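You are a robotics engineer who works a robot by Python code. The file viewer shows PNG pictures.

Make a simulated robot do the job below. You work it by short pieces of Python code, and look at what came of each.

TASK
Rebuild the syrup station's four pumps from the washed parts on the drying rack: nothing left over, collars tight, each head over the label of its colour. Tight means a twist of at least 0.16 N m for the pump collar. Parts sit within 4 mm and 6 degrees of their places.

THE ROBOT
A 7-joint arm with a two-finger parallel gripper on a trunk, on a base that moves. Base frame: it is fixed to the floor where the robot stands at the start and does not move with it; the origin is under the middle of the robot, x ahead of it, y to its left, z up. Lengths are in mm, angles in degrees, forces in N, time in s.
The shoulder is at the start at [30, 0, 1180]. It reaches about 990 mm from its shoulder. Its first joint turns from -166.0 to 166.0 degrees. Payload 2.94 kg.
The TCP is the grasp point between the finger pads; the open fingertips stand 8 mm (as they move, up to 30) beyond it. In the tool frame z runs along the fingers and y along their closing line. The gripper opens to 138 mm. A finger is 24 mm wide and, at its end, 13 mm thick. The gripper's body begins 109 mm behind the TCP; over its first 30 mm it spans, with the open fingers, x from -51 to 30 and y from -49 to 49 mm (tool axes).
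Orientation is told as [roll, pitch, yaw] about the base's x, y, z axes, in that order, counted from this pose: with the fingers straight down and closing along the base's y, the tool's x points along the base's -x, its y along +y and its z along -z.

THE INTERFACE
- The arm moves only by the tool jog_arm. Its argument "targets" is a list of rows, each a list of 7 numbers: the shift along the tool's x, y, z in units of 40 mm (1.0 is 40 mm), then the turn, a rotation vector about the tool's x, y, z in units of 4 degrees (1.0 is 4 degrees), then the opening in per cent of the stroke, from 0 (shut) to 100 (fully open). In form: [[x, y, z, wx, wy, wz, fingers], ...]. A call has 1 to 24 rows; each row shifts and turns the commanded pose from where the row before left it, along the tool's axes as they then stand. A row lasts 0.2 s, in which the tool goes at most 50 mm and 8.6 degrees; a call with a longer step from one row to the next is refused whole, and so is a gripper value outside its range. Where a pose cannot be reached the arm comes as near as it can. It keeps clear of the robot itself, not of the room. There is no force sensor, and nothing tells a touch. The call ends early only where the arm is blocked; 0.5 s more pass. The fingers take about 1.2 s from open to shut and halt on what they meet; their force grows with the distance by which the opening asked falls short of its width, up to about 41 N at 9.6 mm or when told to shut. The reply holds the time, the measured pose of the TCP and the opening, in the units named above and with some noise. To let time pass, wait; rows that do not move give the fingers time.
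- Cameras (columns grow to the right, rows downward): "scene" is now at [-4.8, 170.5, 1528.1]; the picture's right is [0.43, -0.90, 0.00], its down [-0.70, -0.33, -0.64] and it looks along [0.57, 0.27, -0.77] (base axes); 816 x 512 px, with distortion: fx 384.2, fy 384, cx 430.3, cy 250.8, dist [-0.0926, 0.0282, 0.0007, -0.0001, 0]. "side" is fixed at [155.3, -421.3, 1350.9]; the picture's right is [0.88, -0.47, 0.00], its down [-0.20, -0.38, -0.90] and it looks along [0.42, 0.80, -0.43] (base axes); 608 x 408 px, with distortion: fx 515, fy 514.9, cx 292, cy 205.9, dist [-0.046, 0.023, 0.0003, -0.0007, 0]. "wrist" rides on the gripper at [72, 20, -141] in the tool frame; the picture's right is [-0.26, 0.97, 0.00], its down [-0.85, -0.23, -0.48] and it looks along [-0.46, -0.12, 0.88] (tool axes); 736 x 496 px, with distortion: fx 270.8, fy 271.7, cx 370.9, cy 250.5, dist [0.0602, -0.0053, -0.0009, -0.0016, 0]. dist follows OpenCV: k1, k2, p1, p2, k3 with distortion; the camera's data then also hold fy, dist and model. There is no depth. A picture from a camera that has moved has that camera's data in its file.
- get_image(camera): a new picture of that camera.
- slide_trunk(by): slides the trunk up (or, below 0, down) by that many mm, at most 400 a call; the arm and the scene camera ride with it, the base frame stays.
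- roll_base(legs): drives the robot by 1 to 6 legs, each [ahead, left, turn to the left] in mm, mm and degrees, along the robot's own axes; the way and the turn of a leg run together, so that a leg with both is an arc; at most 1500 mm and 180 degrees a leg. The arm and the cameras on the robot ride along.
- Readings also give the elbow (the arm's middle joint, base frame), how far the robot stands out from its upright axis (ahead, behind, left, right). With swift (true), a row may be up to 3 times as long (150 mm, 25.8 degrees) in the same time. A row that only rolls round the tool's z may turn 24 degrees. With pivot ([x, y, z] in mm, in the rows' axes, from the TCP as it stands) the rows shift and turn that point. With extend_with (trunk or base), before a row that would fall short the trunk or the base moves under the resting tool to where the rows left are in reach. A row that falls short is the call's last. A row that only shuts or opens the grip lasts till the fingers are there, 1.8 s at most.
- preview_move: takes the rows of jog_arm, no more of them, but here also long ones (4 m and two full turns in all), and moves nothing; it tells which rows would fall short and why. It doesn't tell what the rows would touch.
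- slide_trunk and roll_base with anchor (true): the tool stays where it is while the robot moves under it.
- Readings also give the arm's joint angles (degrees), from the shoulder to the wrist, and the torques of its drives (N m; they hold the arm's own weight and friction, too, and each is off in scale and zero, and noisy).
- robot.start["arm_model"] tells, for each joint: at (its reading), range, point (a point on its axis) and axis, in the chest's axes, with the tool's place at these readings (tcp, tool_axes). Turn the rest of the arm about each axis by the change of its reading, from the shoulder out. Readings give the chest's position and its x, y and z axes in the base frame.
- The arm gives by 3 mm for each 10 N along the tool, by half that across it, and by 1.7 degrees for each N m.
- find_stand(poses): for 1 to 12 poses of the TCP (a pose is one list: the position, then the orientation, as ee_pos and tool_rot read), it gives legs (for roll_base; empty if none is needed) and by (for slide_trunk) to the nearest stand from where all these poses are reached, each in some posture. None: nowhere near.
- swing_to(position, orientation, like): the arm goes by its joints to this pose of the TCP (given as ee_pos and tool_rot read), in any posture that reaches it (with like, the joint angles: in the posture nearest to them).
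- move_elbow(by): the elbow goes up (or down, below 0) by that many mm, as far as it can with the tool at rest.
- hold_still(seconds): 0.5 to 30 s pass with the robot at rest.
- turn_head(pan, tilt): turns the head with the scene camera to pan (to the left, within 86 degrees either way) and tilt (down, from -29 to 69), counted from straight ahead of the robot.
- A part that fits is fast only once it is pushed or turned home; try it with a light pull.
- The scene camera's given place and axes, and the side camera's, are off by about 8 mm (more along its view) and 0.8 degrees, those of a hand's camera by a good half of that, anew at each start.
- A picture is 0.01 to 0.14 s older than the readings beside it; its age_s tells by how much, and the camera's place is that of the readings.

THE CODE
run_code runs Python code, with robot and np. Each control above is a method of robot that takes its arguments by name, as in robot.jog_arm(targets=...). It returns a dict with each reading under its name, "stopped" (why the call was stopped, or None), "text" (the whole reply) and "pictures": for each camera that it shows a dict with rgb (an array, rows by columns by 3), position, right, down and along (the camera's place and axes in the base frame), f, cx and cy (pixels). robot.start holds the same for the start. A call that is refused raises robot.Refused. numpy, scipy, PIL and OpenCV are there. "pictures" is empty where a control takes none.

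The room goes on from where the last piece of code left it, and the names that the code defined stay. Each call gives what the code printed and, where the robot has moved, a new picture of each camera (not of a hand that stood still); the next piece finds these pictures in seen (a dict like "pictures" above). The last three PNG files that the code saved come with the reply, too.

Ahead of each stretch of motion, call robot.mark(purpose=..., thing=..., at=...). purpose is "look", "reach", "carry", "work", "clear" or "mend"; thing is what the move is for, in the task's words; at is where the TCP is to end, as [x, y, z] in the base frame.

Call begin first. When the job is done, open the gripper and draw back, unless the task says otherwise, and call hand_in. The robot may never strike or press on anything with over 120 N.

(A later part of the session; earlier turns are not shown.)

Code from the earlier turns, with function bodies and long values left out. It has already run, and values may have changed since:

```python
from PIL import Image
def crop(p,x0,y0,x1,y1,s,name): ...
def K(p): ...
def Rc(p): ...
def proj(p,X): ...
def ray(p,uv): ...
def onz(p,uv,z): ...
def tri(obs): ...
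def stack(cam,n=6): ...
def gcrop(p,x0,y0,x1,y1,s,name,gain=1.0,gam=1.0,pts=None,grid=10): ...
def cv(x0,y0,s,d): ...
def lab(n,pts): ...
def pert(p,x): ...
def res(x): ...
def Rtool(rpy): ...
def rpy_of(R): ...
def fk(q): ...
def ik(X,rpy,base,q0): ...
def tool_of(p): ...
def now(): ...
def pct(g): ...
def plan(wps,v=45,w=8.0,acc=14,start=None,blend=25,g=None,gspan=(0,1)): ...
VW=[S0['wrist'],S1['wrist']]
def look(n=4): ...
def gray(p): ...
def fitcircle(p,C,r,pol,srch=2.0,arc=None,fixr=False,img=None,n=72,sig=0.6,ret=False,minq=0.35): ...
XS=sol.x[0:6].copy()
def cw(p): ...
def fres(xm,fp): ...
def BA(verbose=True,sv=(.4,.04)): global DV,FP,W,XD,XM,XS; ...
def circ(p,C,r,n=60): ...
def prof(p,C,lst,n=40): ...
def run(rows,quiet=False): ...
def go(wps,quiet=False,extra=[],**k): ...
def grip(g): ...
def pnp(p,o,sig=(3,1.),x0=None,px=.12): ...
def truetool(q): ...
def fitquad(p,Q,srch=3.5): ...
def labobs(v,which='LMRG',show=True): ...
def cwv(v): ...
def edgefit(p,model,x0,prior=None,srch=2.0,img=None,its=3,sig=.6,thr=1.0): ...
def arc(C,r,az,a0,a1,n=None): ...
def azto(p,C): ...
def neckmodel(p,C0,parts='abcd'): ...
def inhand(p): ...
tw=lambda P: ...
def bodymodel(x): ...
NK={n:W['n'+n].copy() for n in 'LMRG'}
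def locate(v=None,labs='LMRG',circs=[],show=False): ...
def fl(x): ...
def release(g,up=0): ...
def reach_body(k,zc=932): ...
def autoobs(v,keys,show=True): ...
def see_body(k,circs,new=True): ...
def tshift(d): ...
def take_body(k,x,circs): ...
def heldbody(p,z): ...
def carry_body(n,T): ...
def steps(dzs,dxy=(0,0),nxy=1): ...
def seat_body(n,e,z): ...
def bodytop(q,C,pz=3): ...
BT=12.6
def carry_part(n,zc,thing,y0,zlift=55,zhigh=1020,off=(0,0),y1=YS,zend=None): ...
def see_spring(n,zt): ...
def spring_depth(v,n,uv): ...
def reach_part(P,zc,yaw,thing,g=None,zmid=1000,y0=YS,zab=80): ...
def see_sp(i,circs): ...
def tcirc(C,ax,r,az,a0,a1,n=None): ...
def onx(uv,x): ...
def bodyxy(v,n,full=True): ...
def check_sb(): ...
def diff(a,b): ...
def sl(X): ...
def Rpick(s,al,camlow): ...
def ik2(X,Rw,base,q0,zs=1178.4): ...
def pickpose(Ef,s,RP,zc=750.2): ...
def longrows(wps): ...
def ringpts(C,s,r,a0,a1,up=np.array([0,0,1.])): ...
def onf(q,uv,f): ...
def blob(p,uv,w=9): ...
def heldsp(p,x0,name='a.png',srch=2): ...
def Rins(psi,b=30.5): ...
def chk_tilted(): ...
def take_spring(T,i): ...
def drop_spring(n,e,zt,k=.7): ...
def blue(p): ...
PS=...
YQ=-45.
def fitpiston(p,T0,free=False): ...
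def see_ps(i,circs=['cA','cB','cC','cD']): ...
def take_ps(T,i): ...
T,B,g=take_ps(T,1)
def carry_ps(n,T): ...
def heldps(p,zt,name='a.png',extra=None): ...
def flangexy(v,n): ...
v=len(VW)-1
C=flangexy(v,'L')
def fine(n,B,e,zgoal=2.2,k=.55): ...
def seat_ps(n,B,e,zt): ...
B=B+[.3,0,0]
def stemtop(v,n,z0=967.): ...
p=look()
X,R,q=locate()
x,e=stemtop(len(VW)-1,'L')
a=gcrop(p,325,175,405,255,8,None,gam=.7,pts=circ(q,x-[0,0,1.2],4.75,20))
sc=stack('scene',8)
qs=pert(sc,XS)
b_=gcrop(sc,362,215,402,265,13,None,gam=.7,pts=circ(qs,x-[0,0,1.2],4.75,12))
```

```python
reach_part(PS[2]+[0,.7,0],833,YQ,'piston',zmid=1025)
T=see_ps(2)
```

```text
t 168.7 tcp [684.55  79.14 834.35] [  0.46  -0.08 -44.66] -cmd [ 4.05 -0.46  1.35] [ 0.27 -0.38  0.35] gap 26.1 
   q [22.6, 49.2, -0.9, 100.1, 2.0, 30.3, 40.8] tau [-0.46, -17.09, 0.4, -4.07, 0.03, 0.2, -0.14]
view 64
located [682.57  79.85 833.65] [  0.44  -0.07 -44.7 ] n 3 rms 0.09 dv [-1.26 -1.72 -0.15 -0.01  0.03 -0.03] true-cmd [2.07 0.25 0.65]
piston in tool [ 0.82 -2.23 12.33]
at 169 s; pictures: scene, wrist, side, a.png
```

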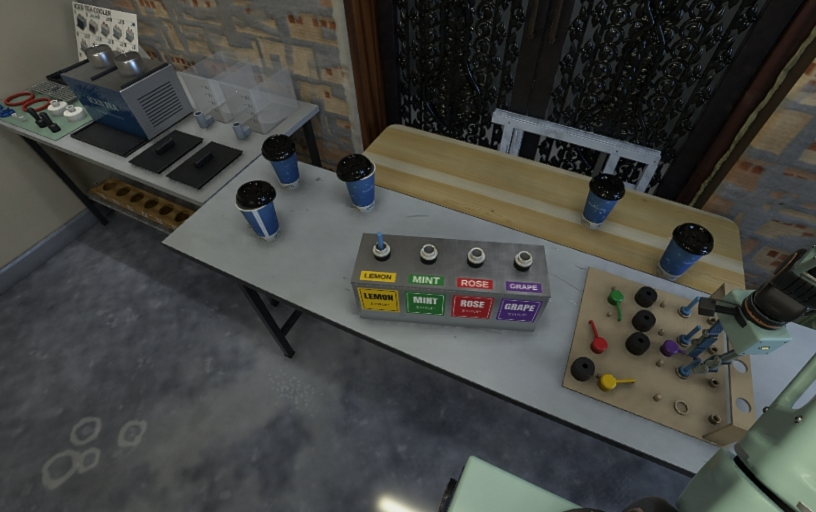

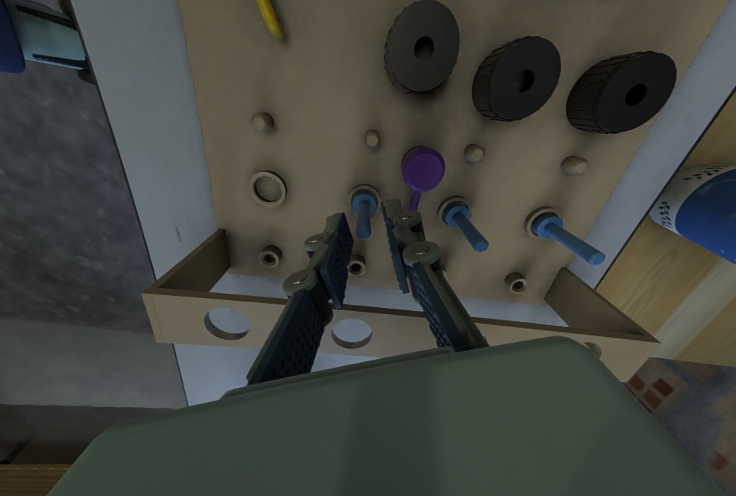

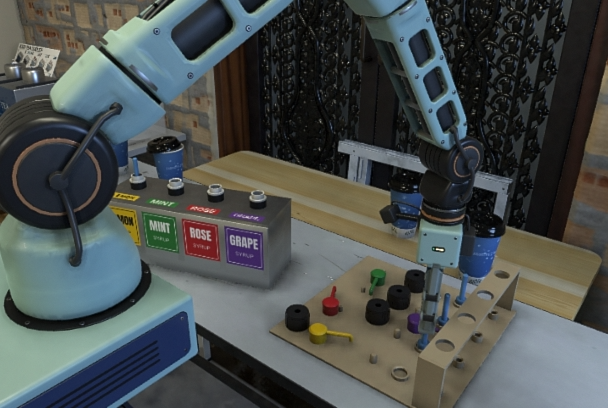

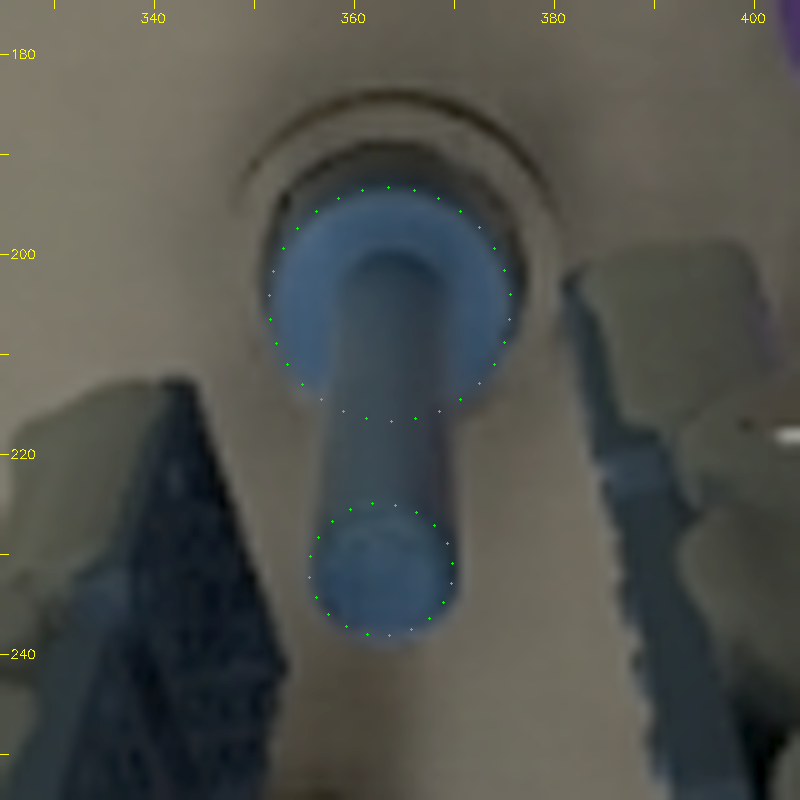

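```python
def take_ps(T,i):
    d=np.array([T[0]*.6,T[1]*.7,0])
    if np.linalg.norm(d)>.5: r=go([(tshift(d),YQ)],g=pct(17),extra=grip(pct(6.3)))
    else: r=run(grip(pct(6.3)))
    p=look(); X,R,q=locate(labs='',circs=['cA','cB','cC','cD']); T=R.T@(PS[i]-X); print('in tool',T.round(2))
    return T,r['finger_gap']
def carry_ps(n,T):
    r=carry_part(n,927.3+6.5+T[2]+69,'piston into its pump',YQ,zhigh=1040,off=(T[0]+.7,.3),zend=979)
    p=look();X,R,q=locate();C=flangexy(len(VW)-1,n)
    B=heldps(p,T[2],'a.png',circ(q,C,10.6,40))+[.3,0,0];e=X+R@B-C;print('piston bottom - bore',e.round(2));return B,e
T,g=take_ps(T,2)
if 9<g<11: B,e=carry_ps('M',T)
```

```text
t 169.3 tcp [681.38  77.45 832.64] [  0.52  -0.09 -44.64] -cmd [ 2.33 -1.39 -0.36] [ 0.31 -0.43  0.36] gap 9.9 
   q [22.9, 49.0, -0.9, 100.8, 2.0, 29.9, 40.6] tau [-0.89, -17.19, -0.03, -3.91, 0.01, 0.32, -0.1]
view 65
located [680.27  78.11 833.51] [  0.52  -0.08 -44.69] n 3 rms 0.1 dv [-0.55 -0.55 -1.31 -0.01  0.03 -0.04] true-cmd [ 1.22 -0.73  0.51]
in tool [ 0.4   0.61 12.22]
t 174.0 tcp [ 422.18  595.27 1017.78] [ 0.13 -0.64 41.52] -cmd [-2.05 -0.64  2.76] [ 0.52 -0.4  -0.03] gap 9.9 
   q [-25.2, 38.5, 26.1, 87.2, -18.9, 58.1, 35.8] tau [-0.64, -16.9, 3.01, -5.41, 0.03, 0.14, -0.07]
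view 66
located [ 420.93  595.02 1016.45] [ 0.17 -0.63 41.59] n 16 rms 0.07 dv [ 0.13 -1.65  0.57 -0.02 -0.07  0.04] true-cmd [-3.29 -0.89  1.43]
held piston bottom [-0.35 -0.04 81.22] 0.09
piston bottom - bore [-1.57  1.5   7.94]
at 174 s; pictures: scene, wrist, side, a.png
```

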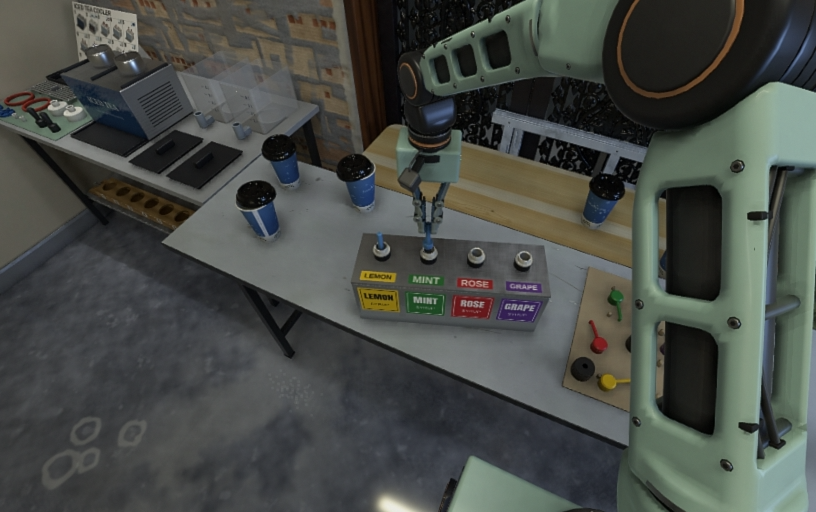

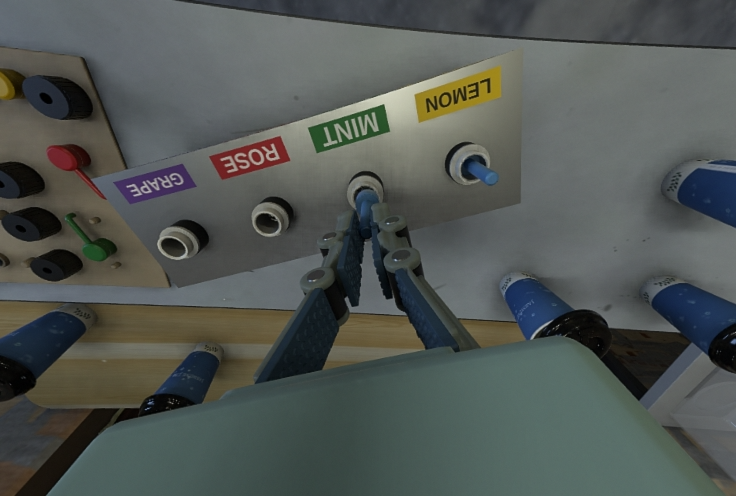

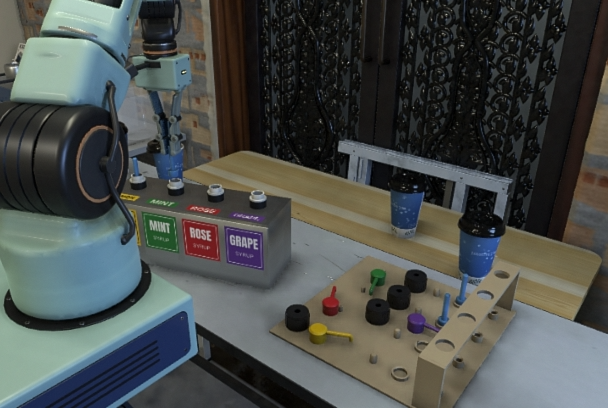

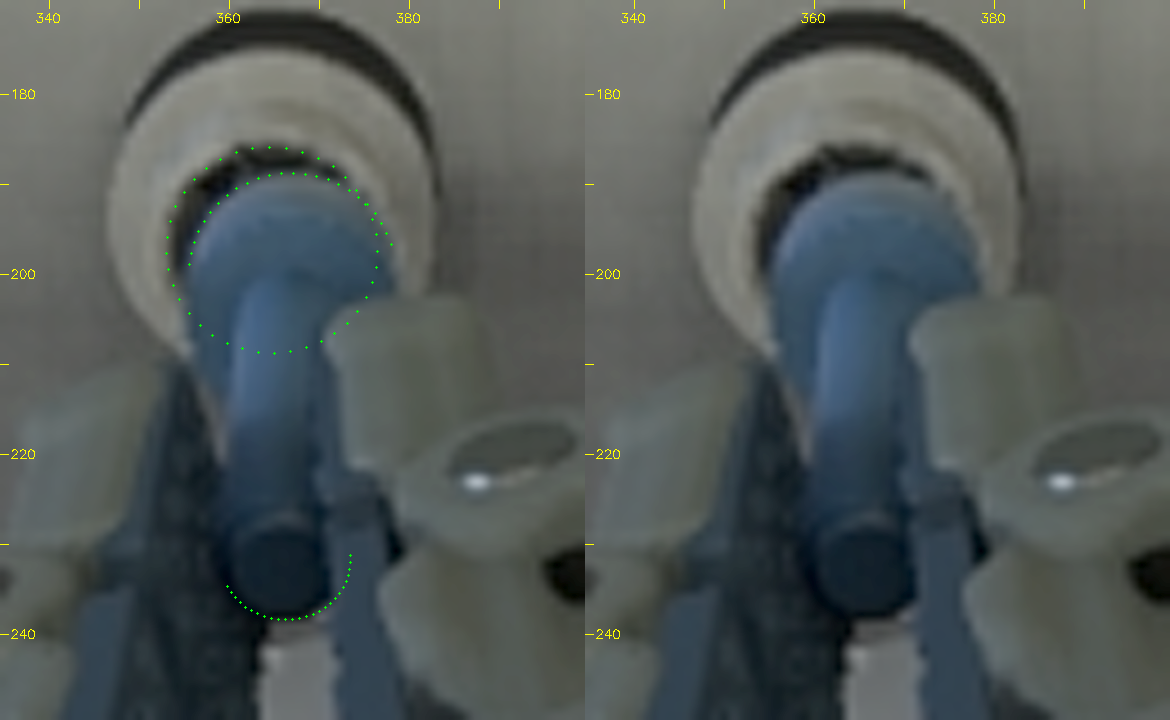

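```python
def place_ps(n,B,e,zt):
    e=fine(n,B,e,3.)
    if np.linalg.norm(e[:2])>1.0: print('not centred');return False
    h=seat_ps(n,B,e,zt)
    if h[2]>-27.5: print('not down');return False
    robot.mark(purpose='clear',thing='piston',at=list(NK[n]+[0,0,64]))
    run(grip(pct(26)),quiet=True)
    p=look();X,R,q=locate();x,e=stemtop(len(VW)-1,n,966.);print('stem top',(x-NK[n]).round(2),x[2].round(1),round(e,2))
    gcrop(p,325,175,405,255,6,'b.png',gam=.7);return x[2]<969
if place_ps('M',B,e,T[2]):
    reach_part(PS[3]+[-1,.5,0],833,YQ,'piston',zmid=1025)
    T=see_ps(3)
```

```text
t 174.9 tcp [ 422.52  595.34 1011.28] [ 0.18 -0.57 41.59] -cmd [-2.57  0.25  1.19] [ 0.51 -0.31  0.04] gap 9.9 
   q [-25.2, 39.0, 25.9, 87.3, -19.1, 57.4, 35.8] tau [-0.74, -17.13, 2.84, -5.71, -0.02, 0.15, -0.1]
view 67
located [ 422.72  595.07 1010.18] [ 0.22 -0.57 41.6 ] n 16 rms 0.06 dv [-0.44 -0.43  0.99 -0.01 -0.03 -0.01] true-cmd [-2.36 -0.02  0.1 ]
fine [0.18 1.5  1.67] body [ 0.11 -0.47]
not centred
at 175 s; pictures: scene, wrist, side
```

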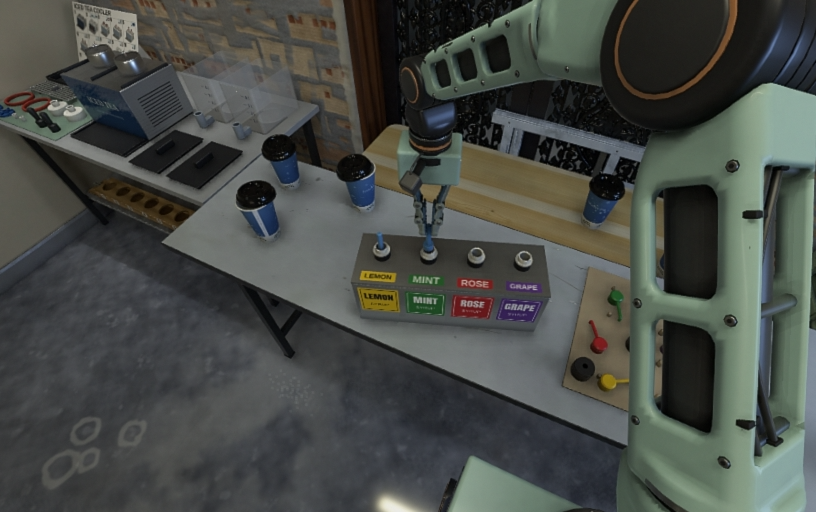

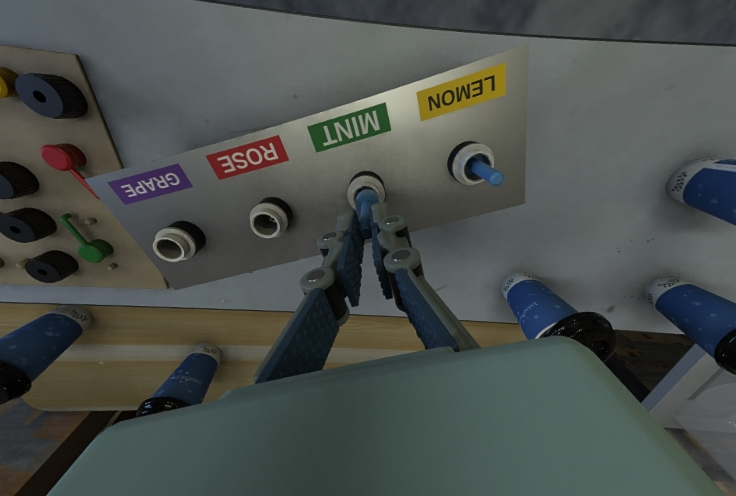

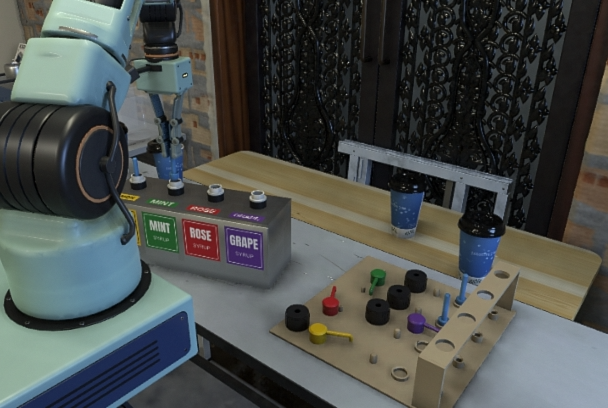

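```python
def place_ps(n,B,e,zt):
    for k in range(2):
        if np.linalg.norm(e[:2])<.75 and e[2]<5.5: break
        e=fine(n,B,e,min(3.2,e[2]),.65)
    if np.linalg.norm(e[:2])>1.0: print('not centred');return False
    h=seat_ps(n,B,e,zt)
    if h[2]>-27.5: print('not down');return False
    robot.mark(purpose='clear',thing='piston',at=list(NK[n]+[0,0,64]))
    run(grip(pct(26)),quiet=True)
    p=look();X,R,q=locate();x,e=stemtop(len(VW)-1,n,966.);print('stem top',(x-NK[n]).round(2),x[2].round(1),round(e,2))
    gcrop(p,325,175,405,255,6,'b.png',gam=.7);return x[2]<969
if place_ps('M',B,np.array([.18,1.5,1.67]),T[2]):
    reach_part(PS[3]+[-1,.5,0],833,YQ,'piston',zmid=1025)
    T=see_ps(3)
```

```text
t 175.8 tcp [ 423.77  594.   1010.29] [ 0.25 -0.61 41.58] -cmd [-1.2  -0.11  0.21] [ 0.59 -0.29  0.04] gap 9.9 
   q [-24.9, 38.9, 25.9, 87.7, -19.0, 57.2, 35.6] tau [-1.2, -16.3, 2.69, -6.25, -0.03, 0.33, -0.06]
view 68
located [ 423.64  593.28 1010.25] [ 0.26 -0.6  41.59] n 16 rms 0.05 dv [-0.62 -0.38 -0.18 -0.01 -0.01 -0.  ] true-cmd [-1.33 -0.83  0.17]
fine [ 1.06 -0.19  1.74] body [ 0.14 -0.49]
t 176.5 tcp [ 423.68  593.98 1010.29] [ 0.23 -0.6  41.59] -cmd [-0.6  -0.25  0.21] [ 0.57 -0.29  0.04] gap 9.9 
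   q [-25.0, 38.9, 25.9, 87.6, -19.1, 57.3, 35.6] tau [-0.73, -16.8, 2.72, -5.83, -0.01, 0.22, -0.12]
view 69
located [ 423.53  593.35 1010.09] [ 0.24 -0.6  41.59] n 16 rms 0.05 dv [-0.52 -0.44 -0.03 -0.01 -0.01 -0.  ] true-cmd [-0.75 -0.89  0.01]
fine [ 0.92 -0.15  1.57] body [ 0.18 -0.49]
t 178.6 tcp [424.79 595.15 978.59] [ 0.19 -0.66 41.56] -cmd [ 0.87  0.86 -0.42] [ 0.58 -0.37  0.01] gap 9.9 
   q [-25.8, 41.5, 24.7, 88.6, -20.1, 53.7, 36.5] tau [-0.94, -16.76, 2.68, -5.42, -0.07, 0.1, -0.1]
view 70
located [423.15 594.72 979.1 ] [ 0.24 -0.64 41.59] n 16 rms 0.1 dv [ 0.18 -1.12 -1.25 -0.03 -0.06  0.01] true-cmd [-0.77  0.43  0.09]
piston bottom - body top [  0.78   0.78 -29.42]
view 71
located [423.45 594.63 978.28] [-0.25 -0.56 41.58] n 16 rms 0.1 dv [-0.43 -0.1  -0.15  0.   -0.04  0.12] true-cmd [-0.46  0.34 -0.72]
stem top [ 0.04  0.08 51.03] 965.7 0.18
t 183.8 tcp [753.18 107.58 833.76] [  0.16  -0.09 -45.14] -cmd [-0.22 -2.52  0.76] [ 0.05 -0.17 -0.14] gap 25.6 
   q [20.3, 56.8, 0.4, 82.4, -0.4, 40.6, 46.5] tau [-0.38, -19.37, 0.45, -4.68, 0.01, 0.13, -0.15]
view 72
located [753.94 109.21 834.03] [  0.17  -0.09 -45.13] n 3 rms 0.06 dv [ 1.41 -0.78 -0.73 -0.   -0.02  0.  ] true-cmd [ 0.54 -0.89  1.03]
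piston in tool [-0.03  0.56 12.73]
at 184 s; pictures: scene, wrist, side, b.png, a.png
```

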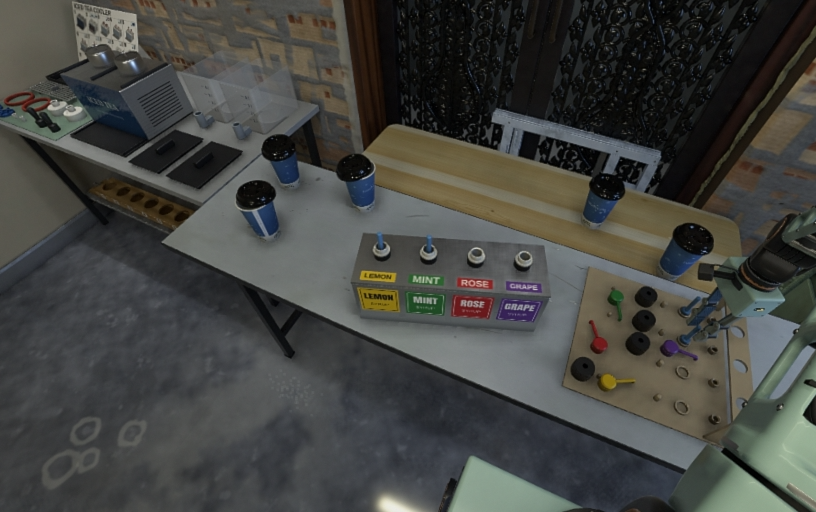

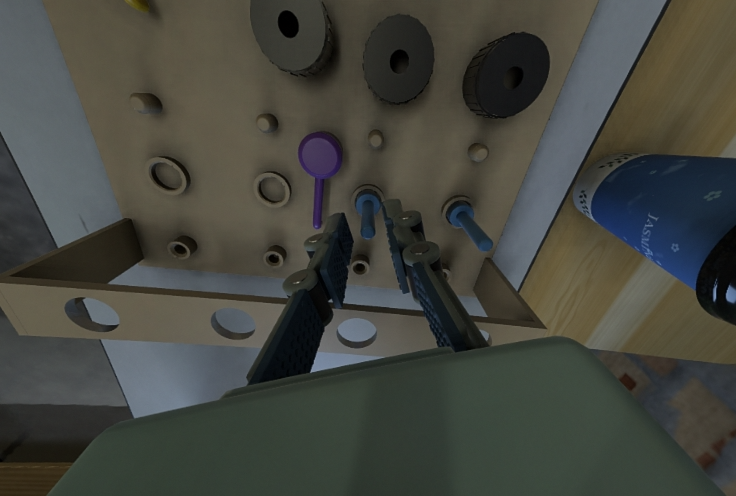

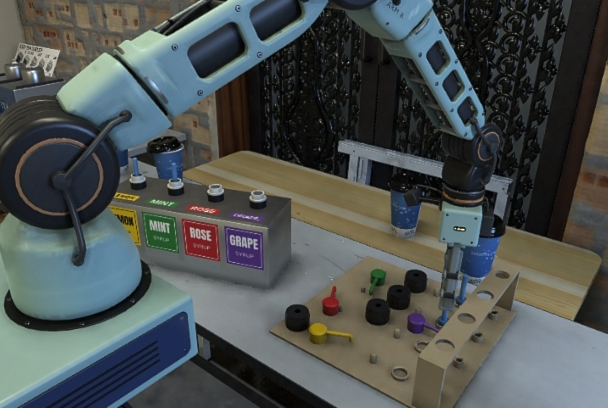

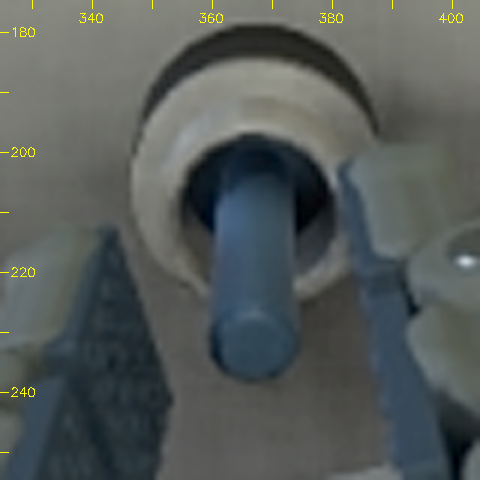

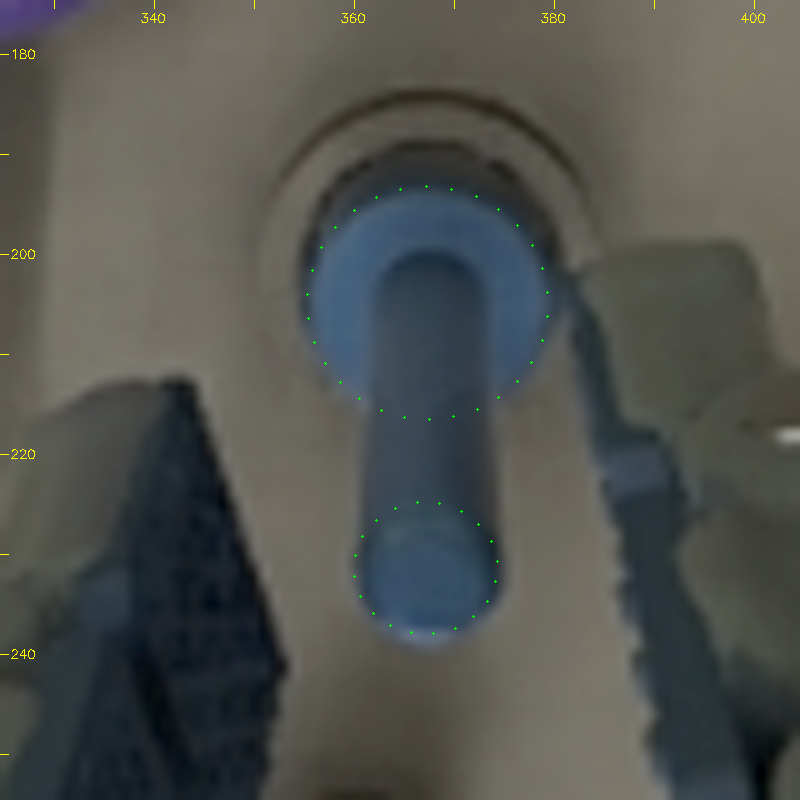

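```python
import inspect
T,g=take_ps(T,3)
if 9<g<11: B,e=carry_ps('R',T)
```

```text
t 184.3 tcp [753.2  107.38 833.66] [  0.16  -0.09 -45.14] -cmd [-0.2  -2.72  0.66] [ 0.05 -0.18 -0.14] gap 10.0 
   q [20.3, 56.8, 0.4, 82.4, -0.4, 40.6, 46.5] tau [-0.79, -19.31, 0.29, -4.98, -0.03, 0.23, -0.1]
view 73
located [753.82 108.82 833.47] [  0.18  -0.09 -45.13] n 3 rms 0.08 dv [ 1.2  -0.91 -0.28 -0.   -0.02  0.  ] true-cmd [ 0.42 -1.28  0.47]
in tool [ 0.16  0.93 12.17]
t 188.5 tcp [ 486.18  524.57 1016.49] [ 0.31 -0.23 41.72] -cmd [-1.41  0.52  1.51] [0.39 0.04 0.17] gap 10.0 
   q [-14.0, 34.8, 26.3, 93.6, -17.7, 55.5, 25.8] tau [-0.34, -15.93, 2.6, -5.49, 0.04, 0.19, -0.1]
view 74
located [ 486.69  524.75 1016.56] [ 0.27 -0.23 41.71] n 16 rms 0.08 dv [0.06 0.47 0.19 0.01 0.04 0.02] true-cmd [-0.91  0.7   1.59]
held piston bottom [-0.59  0.32 81.17] 0.12
piston bottom - bore [-0.13  3.06  8.09]
at 189 s; pictures: scene, wrist, side, a.png
```

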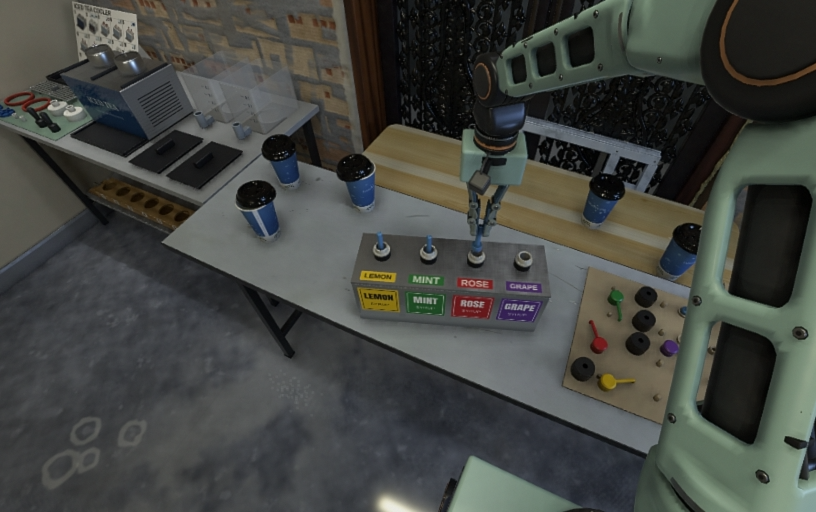

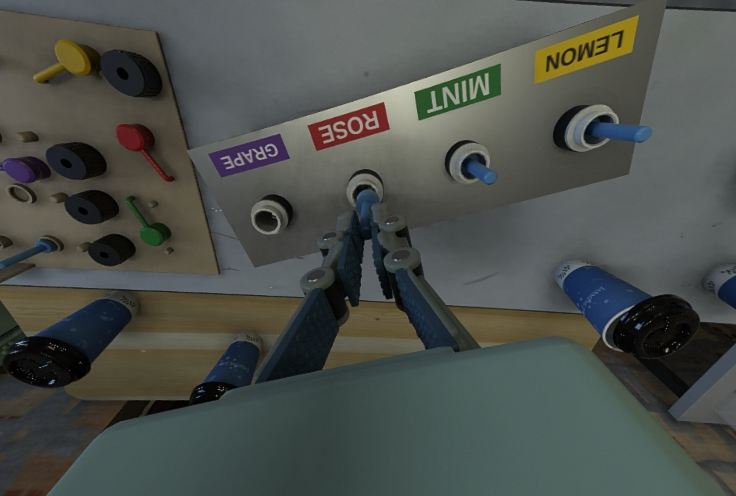

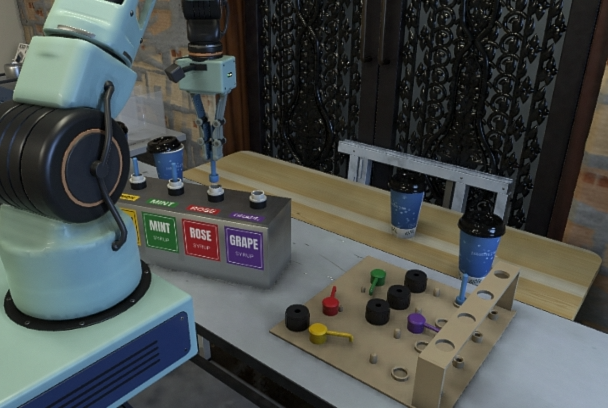

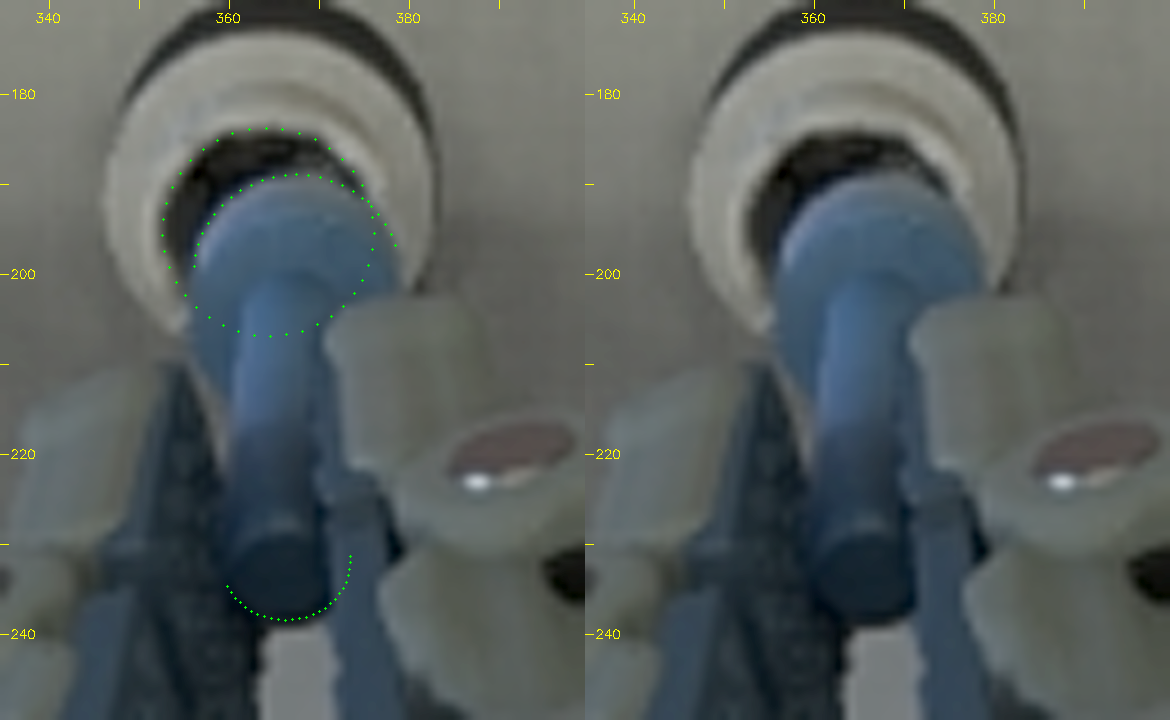

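```python
ok=place_ps('R',B,e,T[2]); print(ok)
```

```text
t 189.5 tcp [ 487.52  520.75 1011.21] [-0.21 -0.42 41.67] -cmd [-0.16 -1.31  1.13] [ 0.12 -0.45  0.12] gap 10.0 
   q [-14.2, 34.9, 25.9, 94.4, -18.2, 54.7, 26.1] tau [-0.85, -15.29, 2.65, -6.17, -0.01, 0.23, -0.13]
view 75
located [ 486.82  521.03 1010.88] [-0.23 -0.41 41.7 ] n 16 rms 0.11 dv [ 0.58 -0.59  0.04 -0.    0.01  0.03] true-cmd [-0.86 -1.03  0.8 ]
fine [ 0.72 -1.    2.41] body [ 0.3  -0.49]
t 190.1 tcp [ 486.33  522.63 1011.48] [-0.19 -0.48 41.62] -cmd [-0.89 -0.09  1.39] [ 0.17 -0.48  0.07] gap 10.0 
   q [-14.3, 34.9, 25.9, 94.3, -18.2, 54.7, 26.2] tau [-0.9, -15.57, 2.45, -5.82, -0.01, 0.24, -0.13]
view 76
located [ 485.99  521.88 1011.06] [-0.22 -0.47 41.71] n 16 rms 0.1 dv [-0.56 -0.77  0.06  0.   -0.02  0.09] true-cmd [-1.22 -0.83  0.98]
fine [-0.04 -0.15  2.59] body [ 0.29 -0.42]
t 192.0 tcp [487.03 523.22 978.61] [-0.26 -0.25 41.77] -cmd [-0.2   0.45  0.62] [-0.02 -0.36  0.22] gap 10.0 
   q [-15.3, 37.8, 24.6, 95.3, -19.6, 51.0, 27.3] tau [-1.04, -15.83, 2.69, -5.52, -0.02, 0.13, -0.08]
view 77
located [486.58 523.05 978.47] [-0.26 -0.25 41.7 ] n 12 rms 0.06 dv [ 0.16 -0.48 -0.1  -0.    0.04 -0.06] true-cmd [-0.65  0.28  0.47]
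piston bottom - body top [  0.64   0.34 -30.  ]
view 78
located [486.61 523.17 978.33] [-0.26 -0.26 41.71] n 12 rms 0.06 dv [ 0.17 -0.44  0.1  -0.    0.04 -0.05] true-cmd [-0.62  0.4   0.33]
stem top [ 0.01  0.49 50.25] 965.0 0.18
True
at 193 s; pictures: scene, wrist, side, a.png, b.png
```

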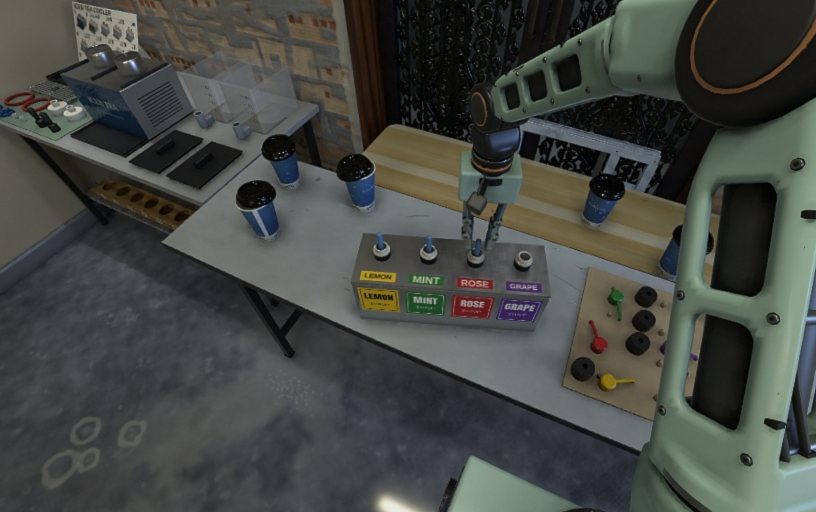

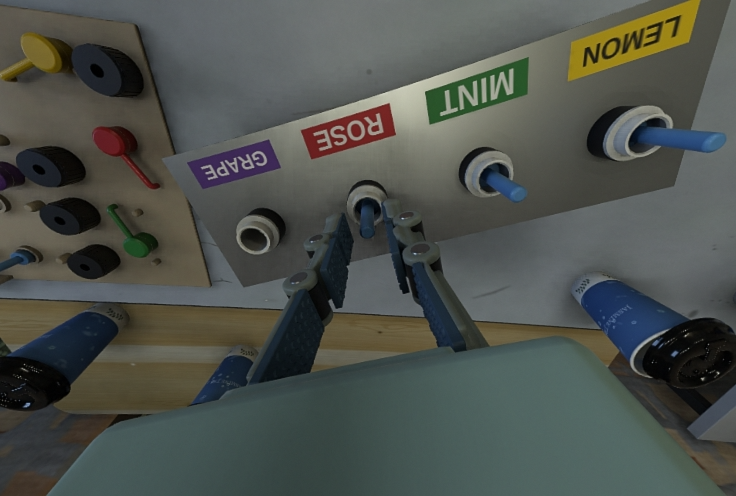

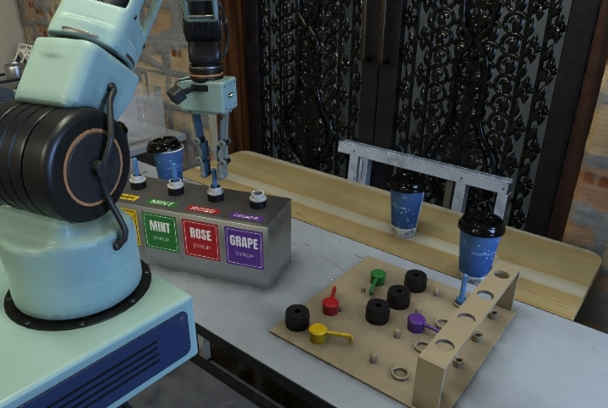

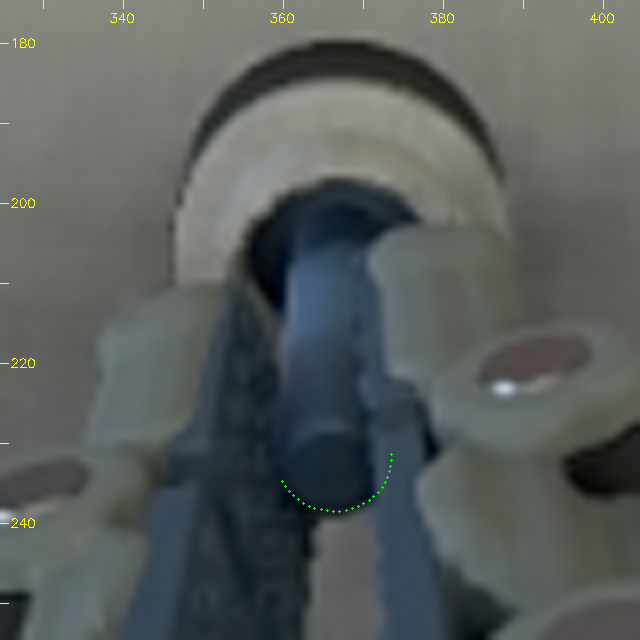

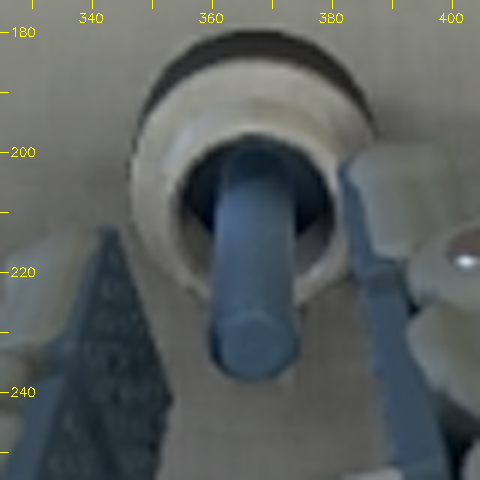

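```python
r=reach_part(PS[4]+[-1,.5,0],833,YQ,'piston',zmid=1025); T=see_ps(4)
```

```text
t 197.3 tcp [825.81 140.97 832.56] [  0.24  -0.19 -44.96] -cmd [-1.59  0.37 -0.44] [ 0.04 -0.3   0.04] gap 26.1 
   q [17.6, 67.6, 0.5, 58.8, -0.5, 53.2, 49.1] tau [-0.75, -22.17, 0.21, -5.8, 0.01, 0.16, -0.14]
view 79
located [826.25 140.8  833.04] [  0.24  -0.19 -44.97] n 2 rms 0.05 dv [ 0.32  0.54 -0.25  0.    0.01 -0.01] true-cmd [-1.15  0.2   0.04]
piston in tool [-1.98  0.97 11.75]
at 197 s; pictures: scene, wrist, side, a.png
```

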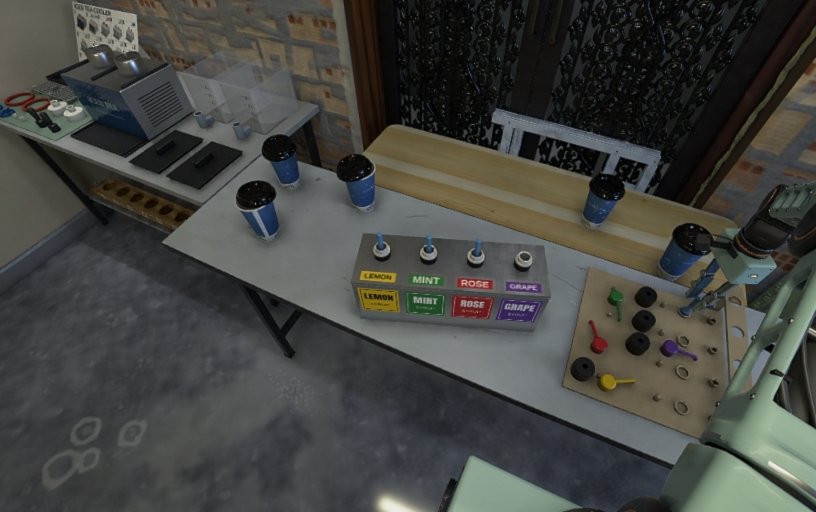

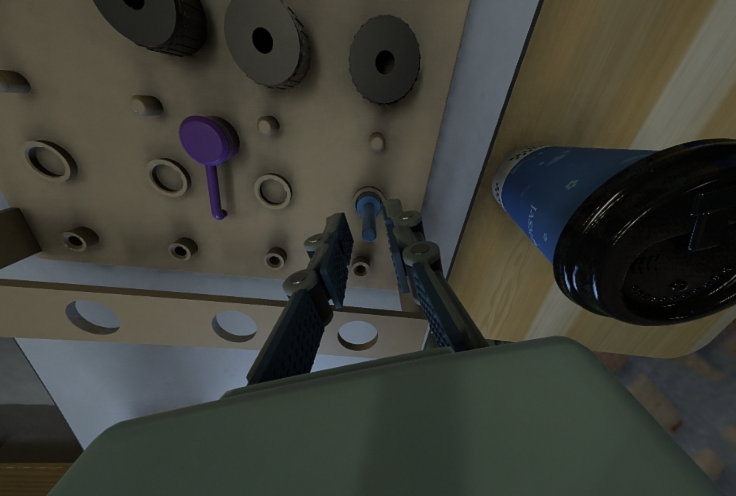

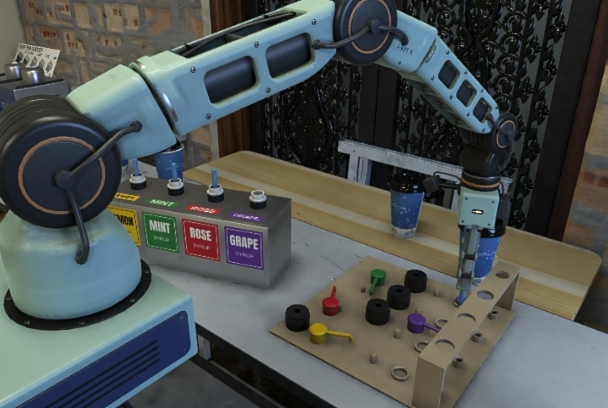

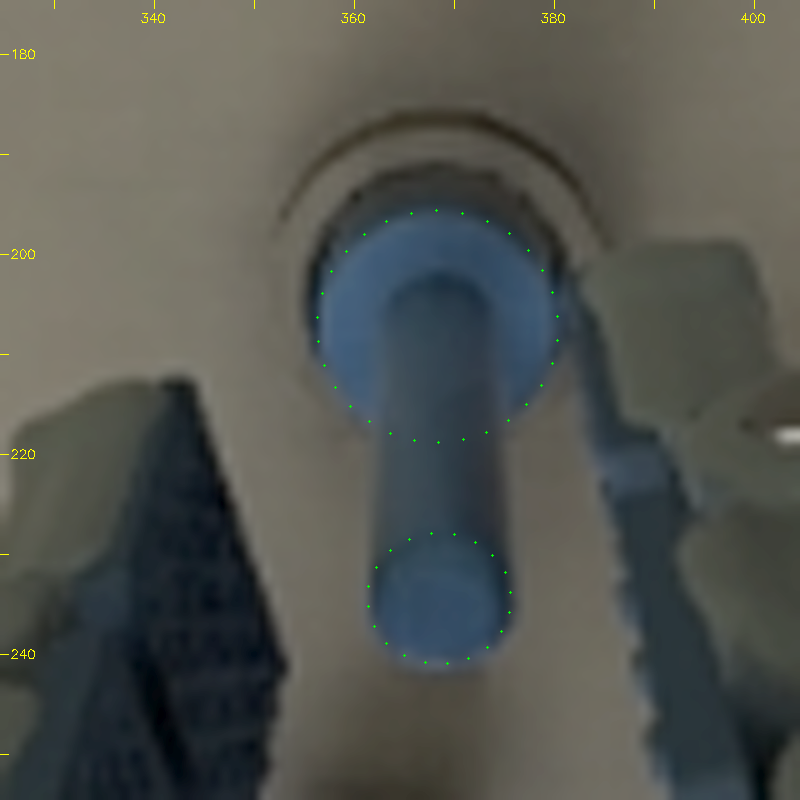

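```python
T,g=take_ps(T,4)
if 9<g<11: B,e=carry_ps('G',T)
```

```text
t 198.0 tcp [828.38 140.91 834.73] [  0.28  -0.17 -45.03] -cmd [-0.34  0.67  1.73] [ 0.07 -0.32 -0.03] gap 10.1 
   q [17.6, 67.7, 0.5, 58.4, -0.5, 53.5, 49.1] tau [-0.93, -21.75, 0.33, -5.76, 0.03, 0.19, -0.1]
view 80
located [827.68 140.51 834.49] [  0.28  -0.17 -45.03] n 2 rms 0.01 dv [-0.79 -0.11  0.21  0.    0.    0.  ] true-cmd [-1.03  0.27  1.49]
in tool [-0.76  0.15 13.2 ]
t 202.3 tcp [ 549.58  449.58 1016.61] [-0.09 -0.68 41.56] -cmd [-0.88 -2.16  0.61] [ 0.39 -0.57  0.01] gap 10.1 
   q [-3.9, 32.1, 24.8, 97.4, -16.3, 53.5, 14.7] tau [-0.11, -15.3, 2.29, -5.34, 0.11, 0.15, -0.13]
view 81
located [ 548.29  450.15 1017.08] [-0.09 -0.68 41.56] n 12 rms 0.07 dv [ 1.08 -0.54 -0.85 -0.   -0.   -0.01] true-cmd [-2.16 -1.59  1.09]
held piston bottom [-1.52  0.03 82.2 ] 0.14
piston bottom - bore [-0.19  0.63  7.61]
at 202 s; pictures: scene, wrist, side, a.png
```

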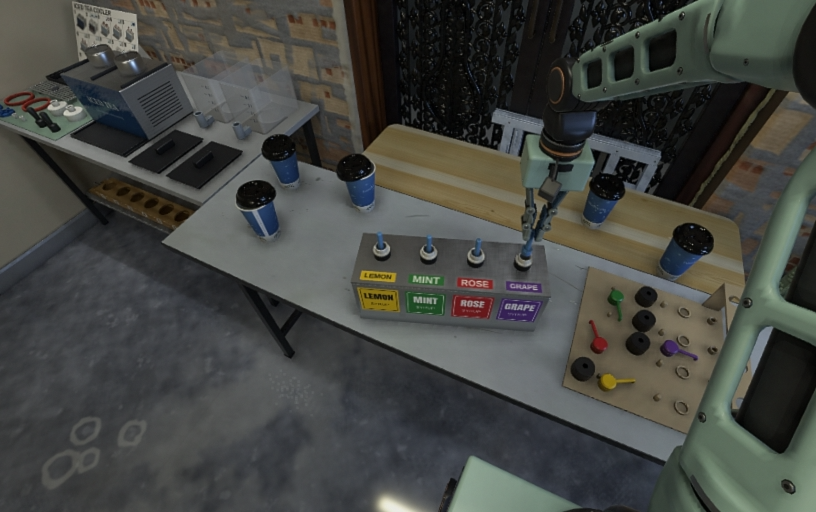

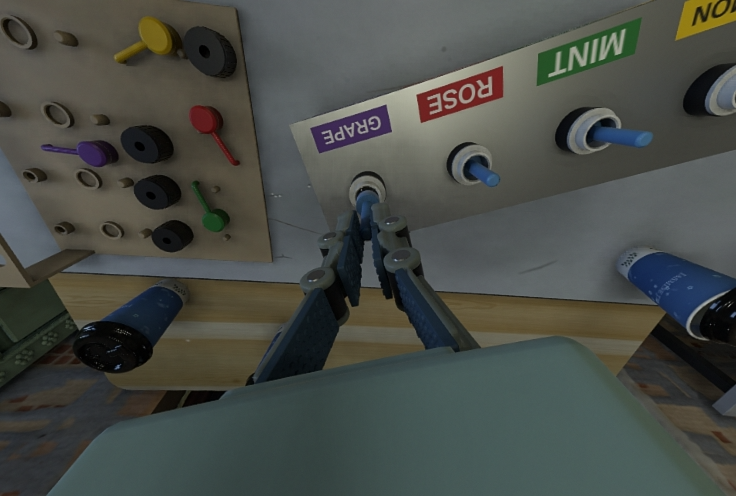

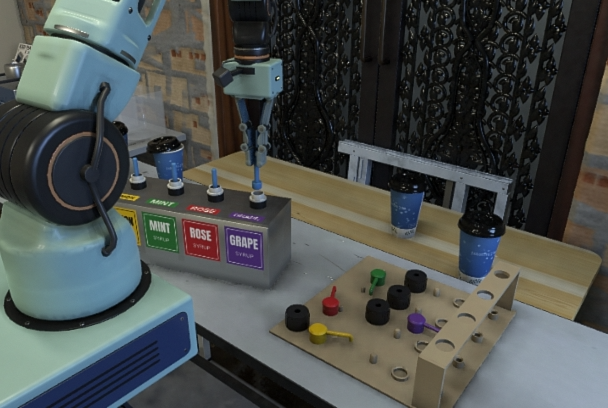

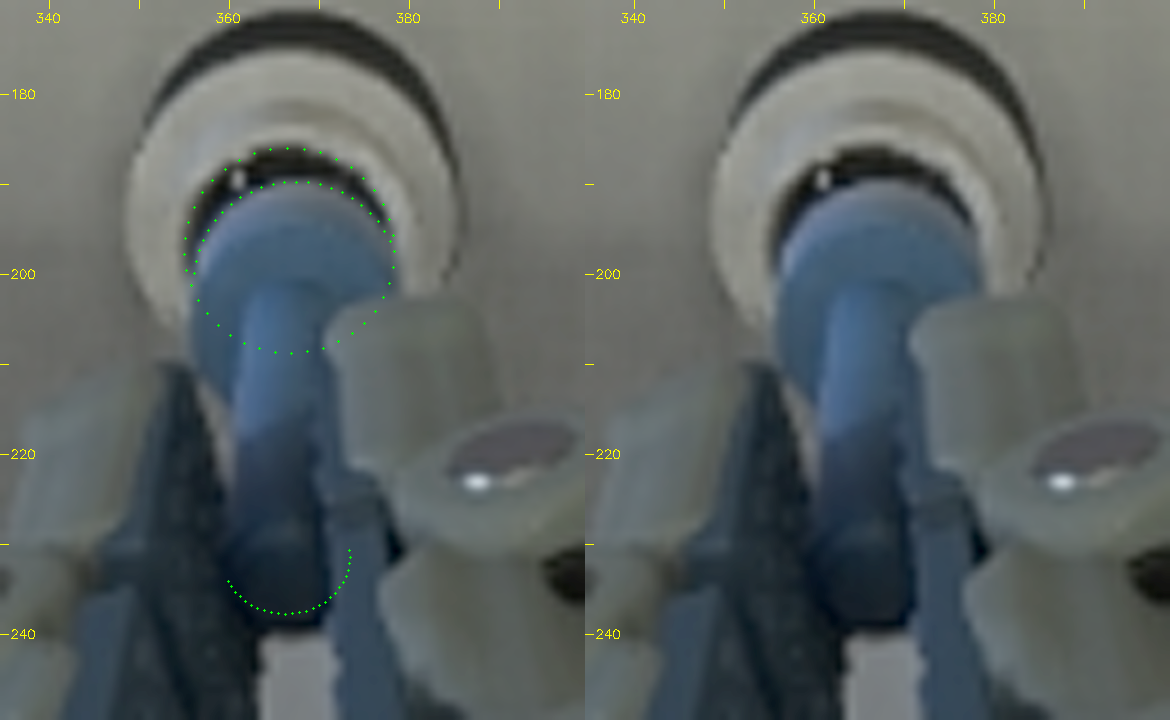

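```python
robot.mark(purpose='carry',thing='piston into its pump',at=[550,451.4,979])
e=fine('G',B,e,3.0,.4); ok=place_ps('G',B,e,T[2]); print(ok)
```

```text
t 203.1 tcp [ 548.01  449.49 1013.41] [-0.01 -0.55 41.54] -cmd [-2.52 -1.99  2.02] [ 0.36 -0.42 -0.01] gap 10.1 
   q [-4.1, 32.5, 24.7, 97.5, -16.4, 53.1, 14.8] tau [-0.82, -15.03, 2.2, -5.28, -0.07, 0.14, -0.11]
view 82
located [ 549.13  450.57 1013.57] [-0.02 -0.56 41.52] n 12 rms 0.08 dv [ 0.52  1.33  0.58  0.02  0.02 -0.01] true-cmd [-1.4  -0.91  2.18]
fine [0.45 1.01 4.09] body [ 0.2 -0.5]
t 203.8 tcp [ 548.42  449.79 1012.98] [ 0.03 -0.62 41.48] -cmd [-1.82 -1.04  2.49] [ 0.43 -0.45 -0.07] gap 10.1 
   q [-4.0, 32.4, 24.7, 97.8, -16.4, 52.8, 14.9] tau [-0.6, -15.37, 2.26, -5.62, 0.02, 0.23, -0.15]
view 83
located [ 548.11  449.49 1011.72] [-0.01 -0.61 41.51] n 12 rms 0.07 dv [-0.09 -0.99  0.91  0.    0.01  0.05] true-cmd [-2.13 -1.33  1.22]
fine [-0.54  0.03  2.24] body [ 0.21 -0.53]
t 205.8 tcp [550.07 450.78 981.05] [-0.02 -0.66 41.47] -cmd [-0.39 -0.04  2.29] [ 0.43 -0.51 -0.08] gap 10.1 
   q [-5.0, 35.4, 23.4, 98.8, -17.8, 48.9, 15.9] tau [-0.72, -15.43, 2.27, -4.99, 0.0, 0.15, -0.11]
view 84
located [549.21 449.94 980.28] [-0.03 -0.66 41.5 ] n 8 rms 0.09 dv [-0.38 -1.37  0.13 -0.   -0.    0.03] true-cmd [-1.24 -0.88  1.52]
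piston bottom - body top [  0.84  -0.04 -29.2 ]
view 85
located [549.3  450.01 980.12] [-0.02 -0.66 41.5 ] n 8 rms 0.07 dv [-0.37 -1.3   0.23 -0.   -0.01  0.03] true-cmd [-1.16 -0.81  1.36]
stem top [ 0.04 -0.18 50.56] 965.3 0.09
True
at 207 s; pictures: scene, wrist, side, a.png, b.png
```

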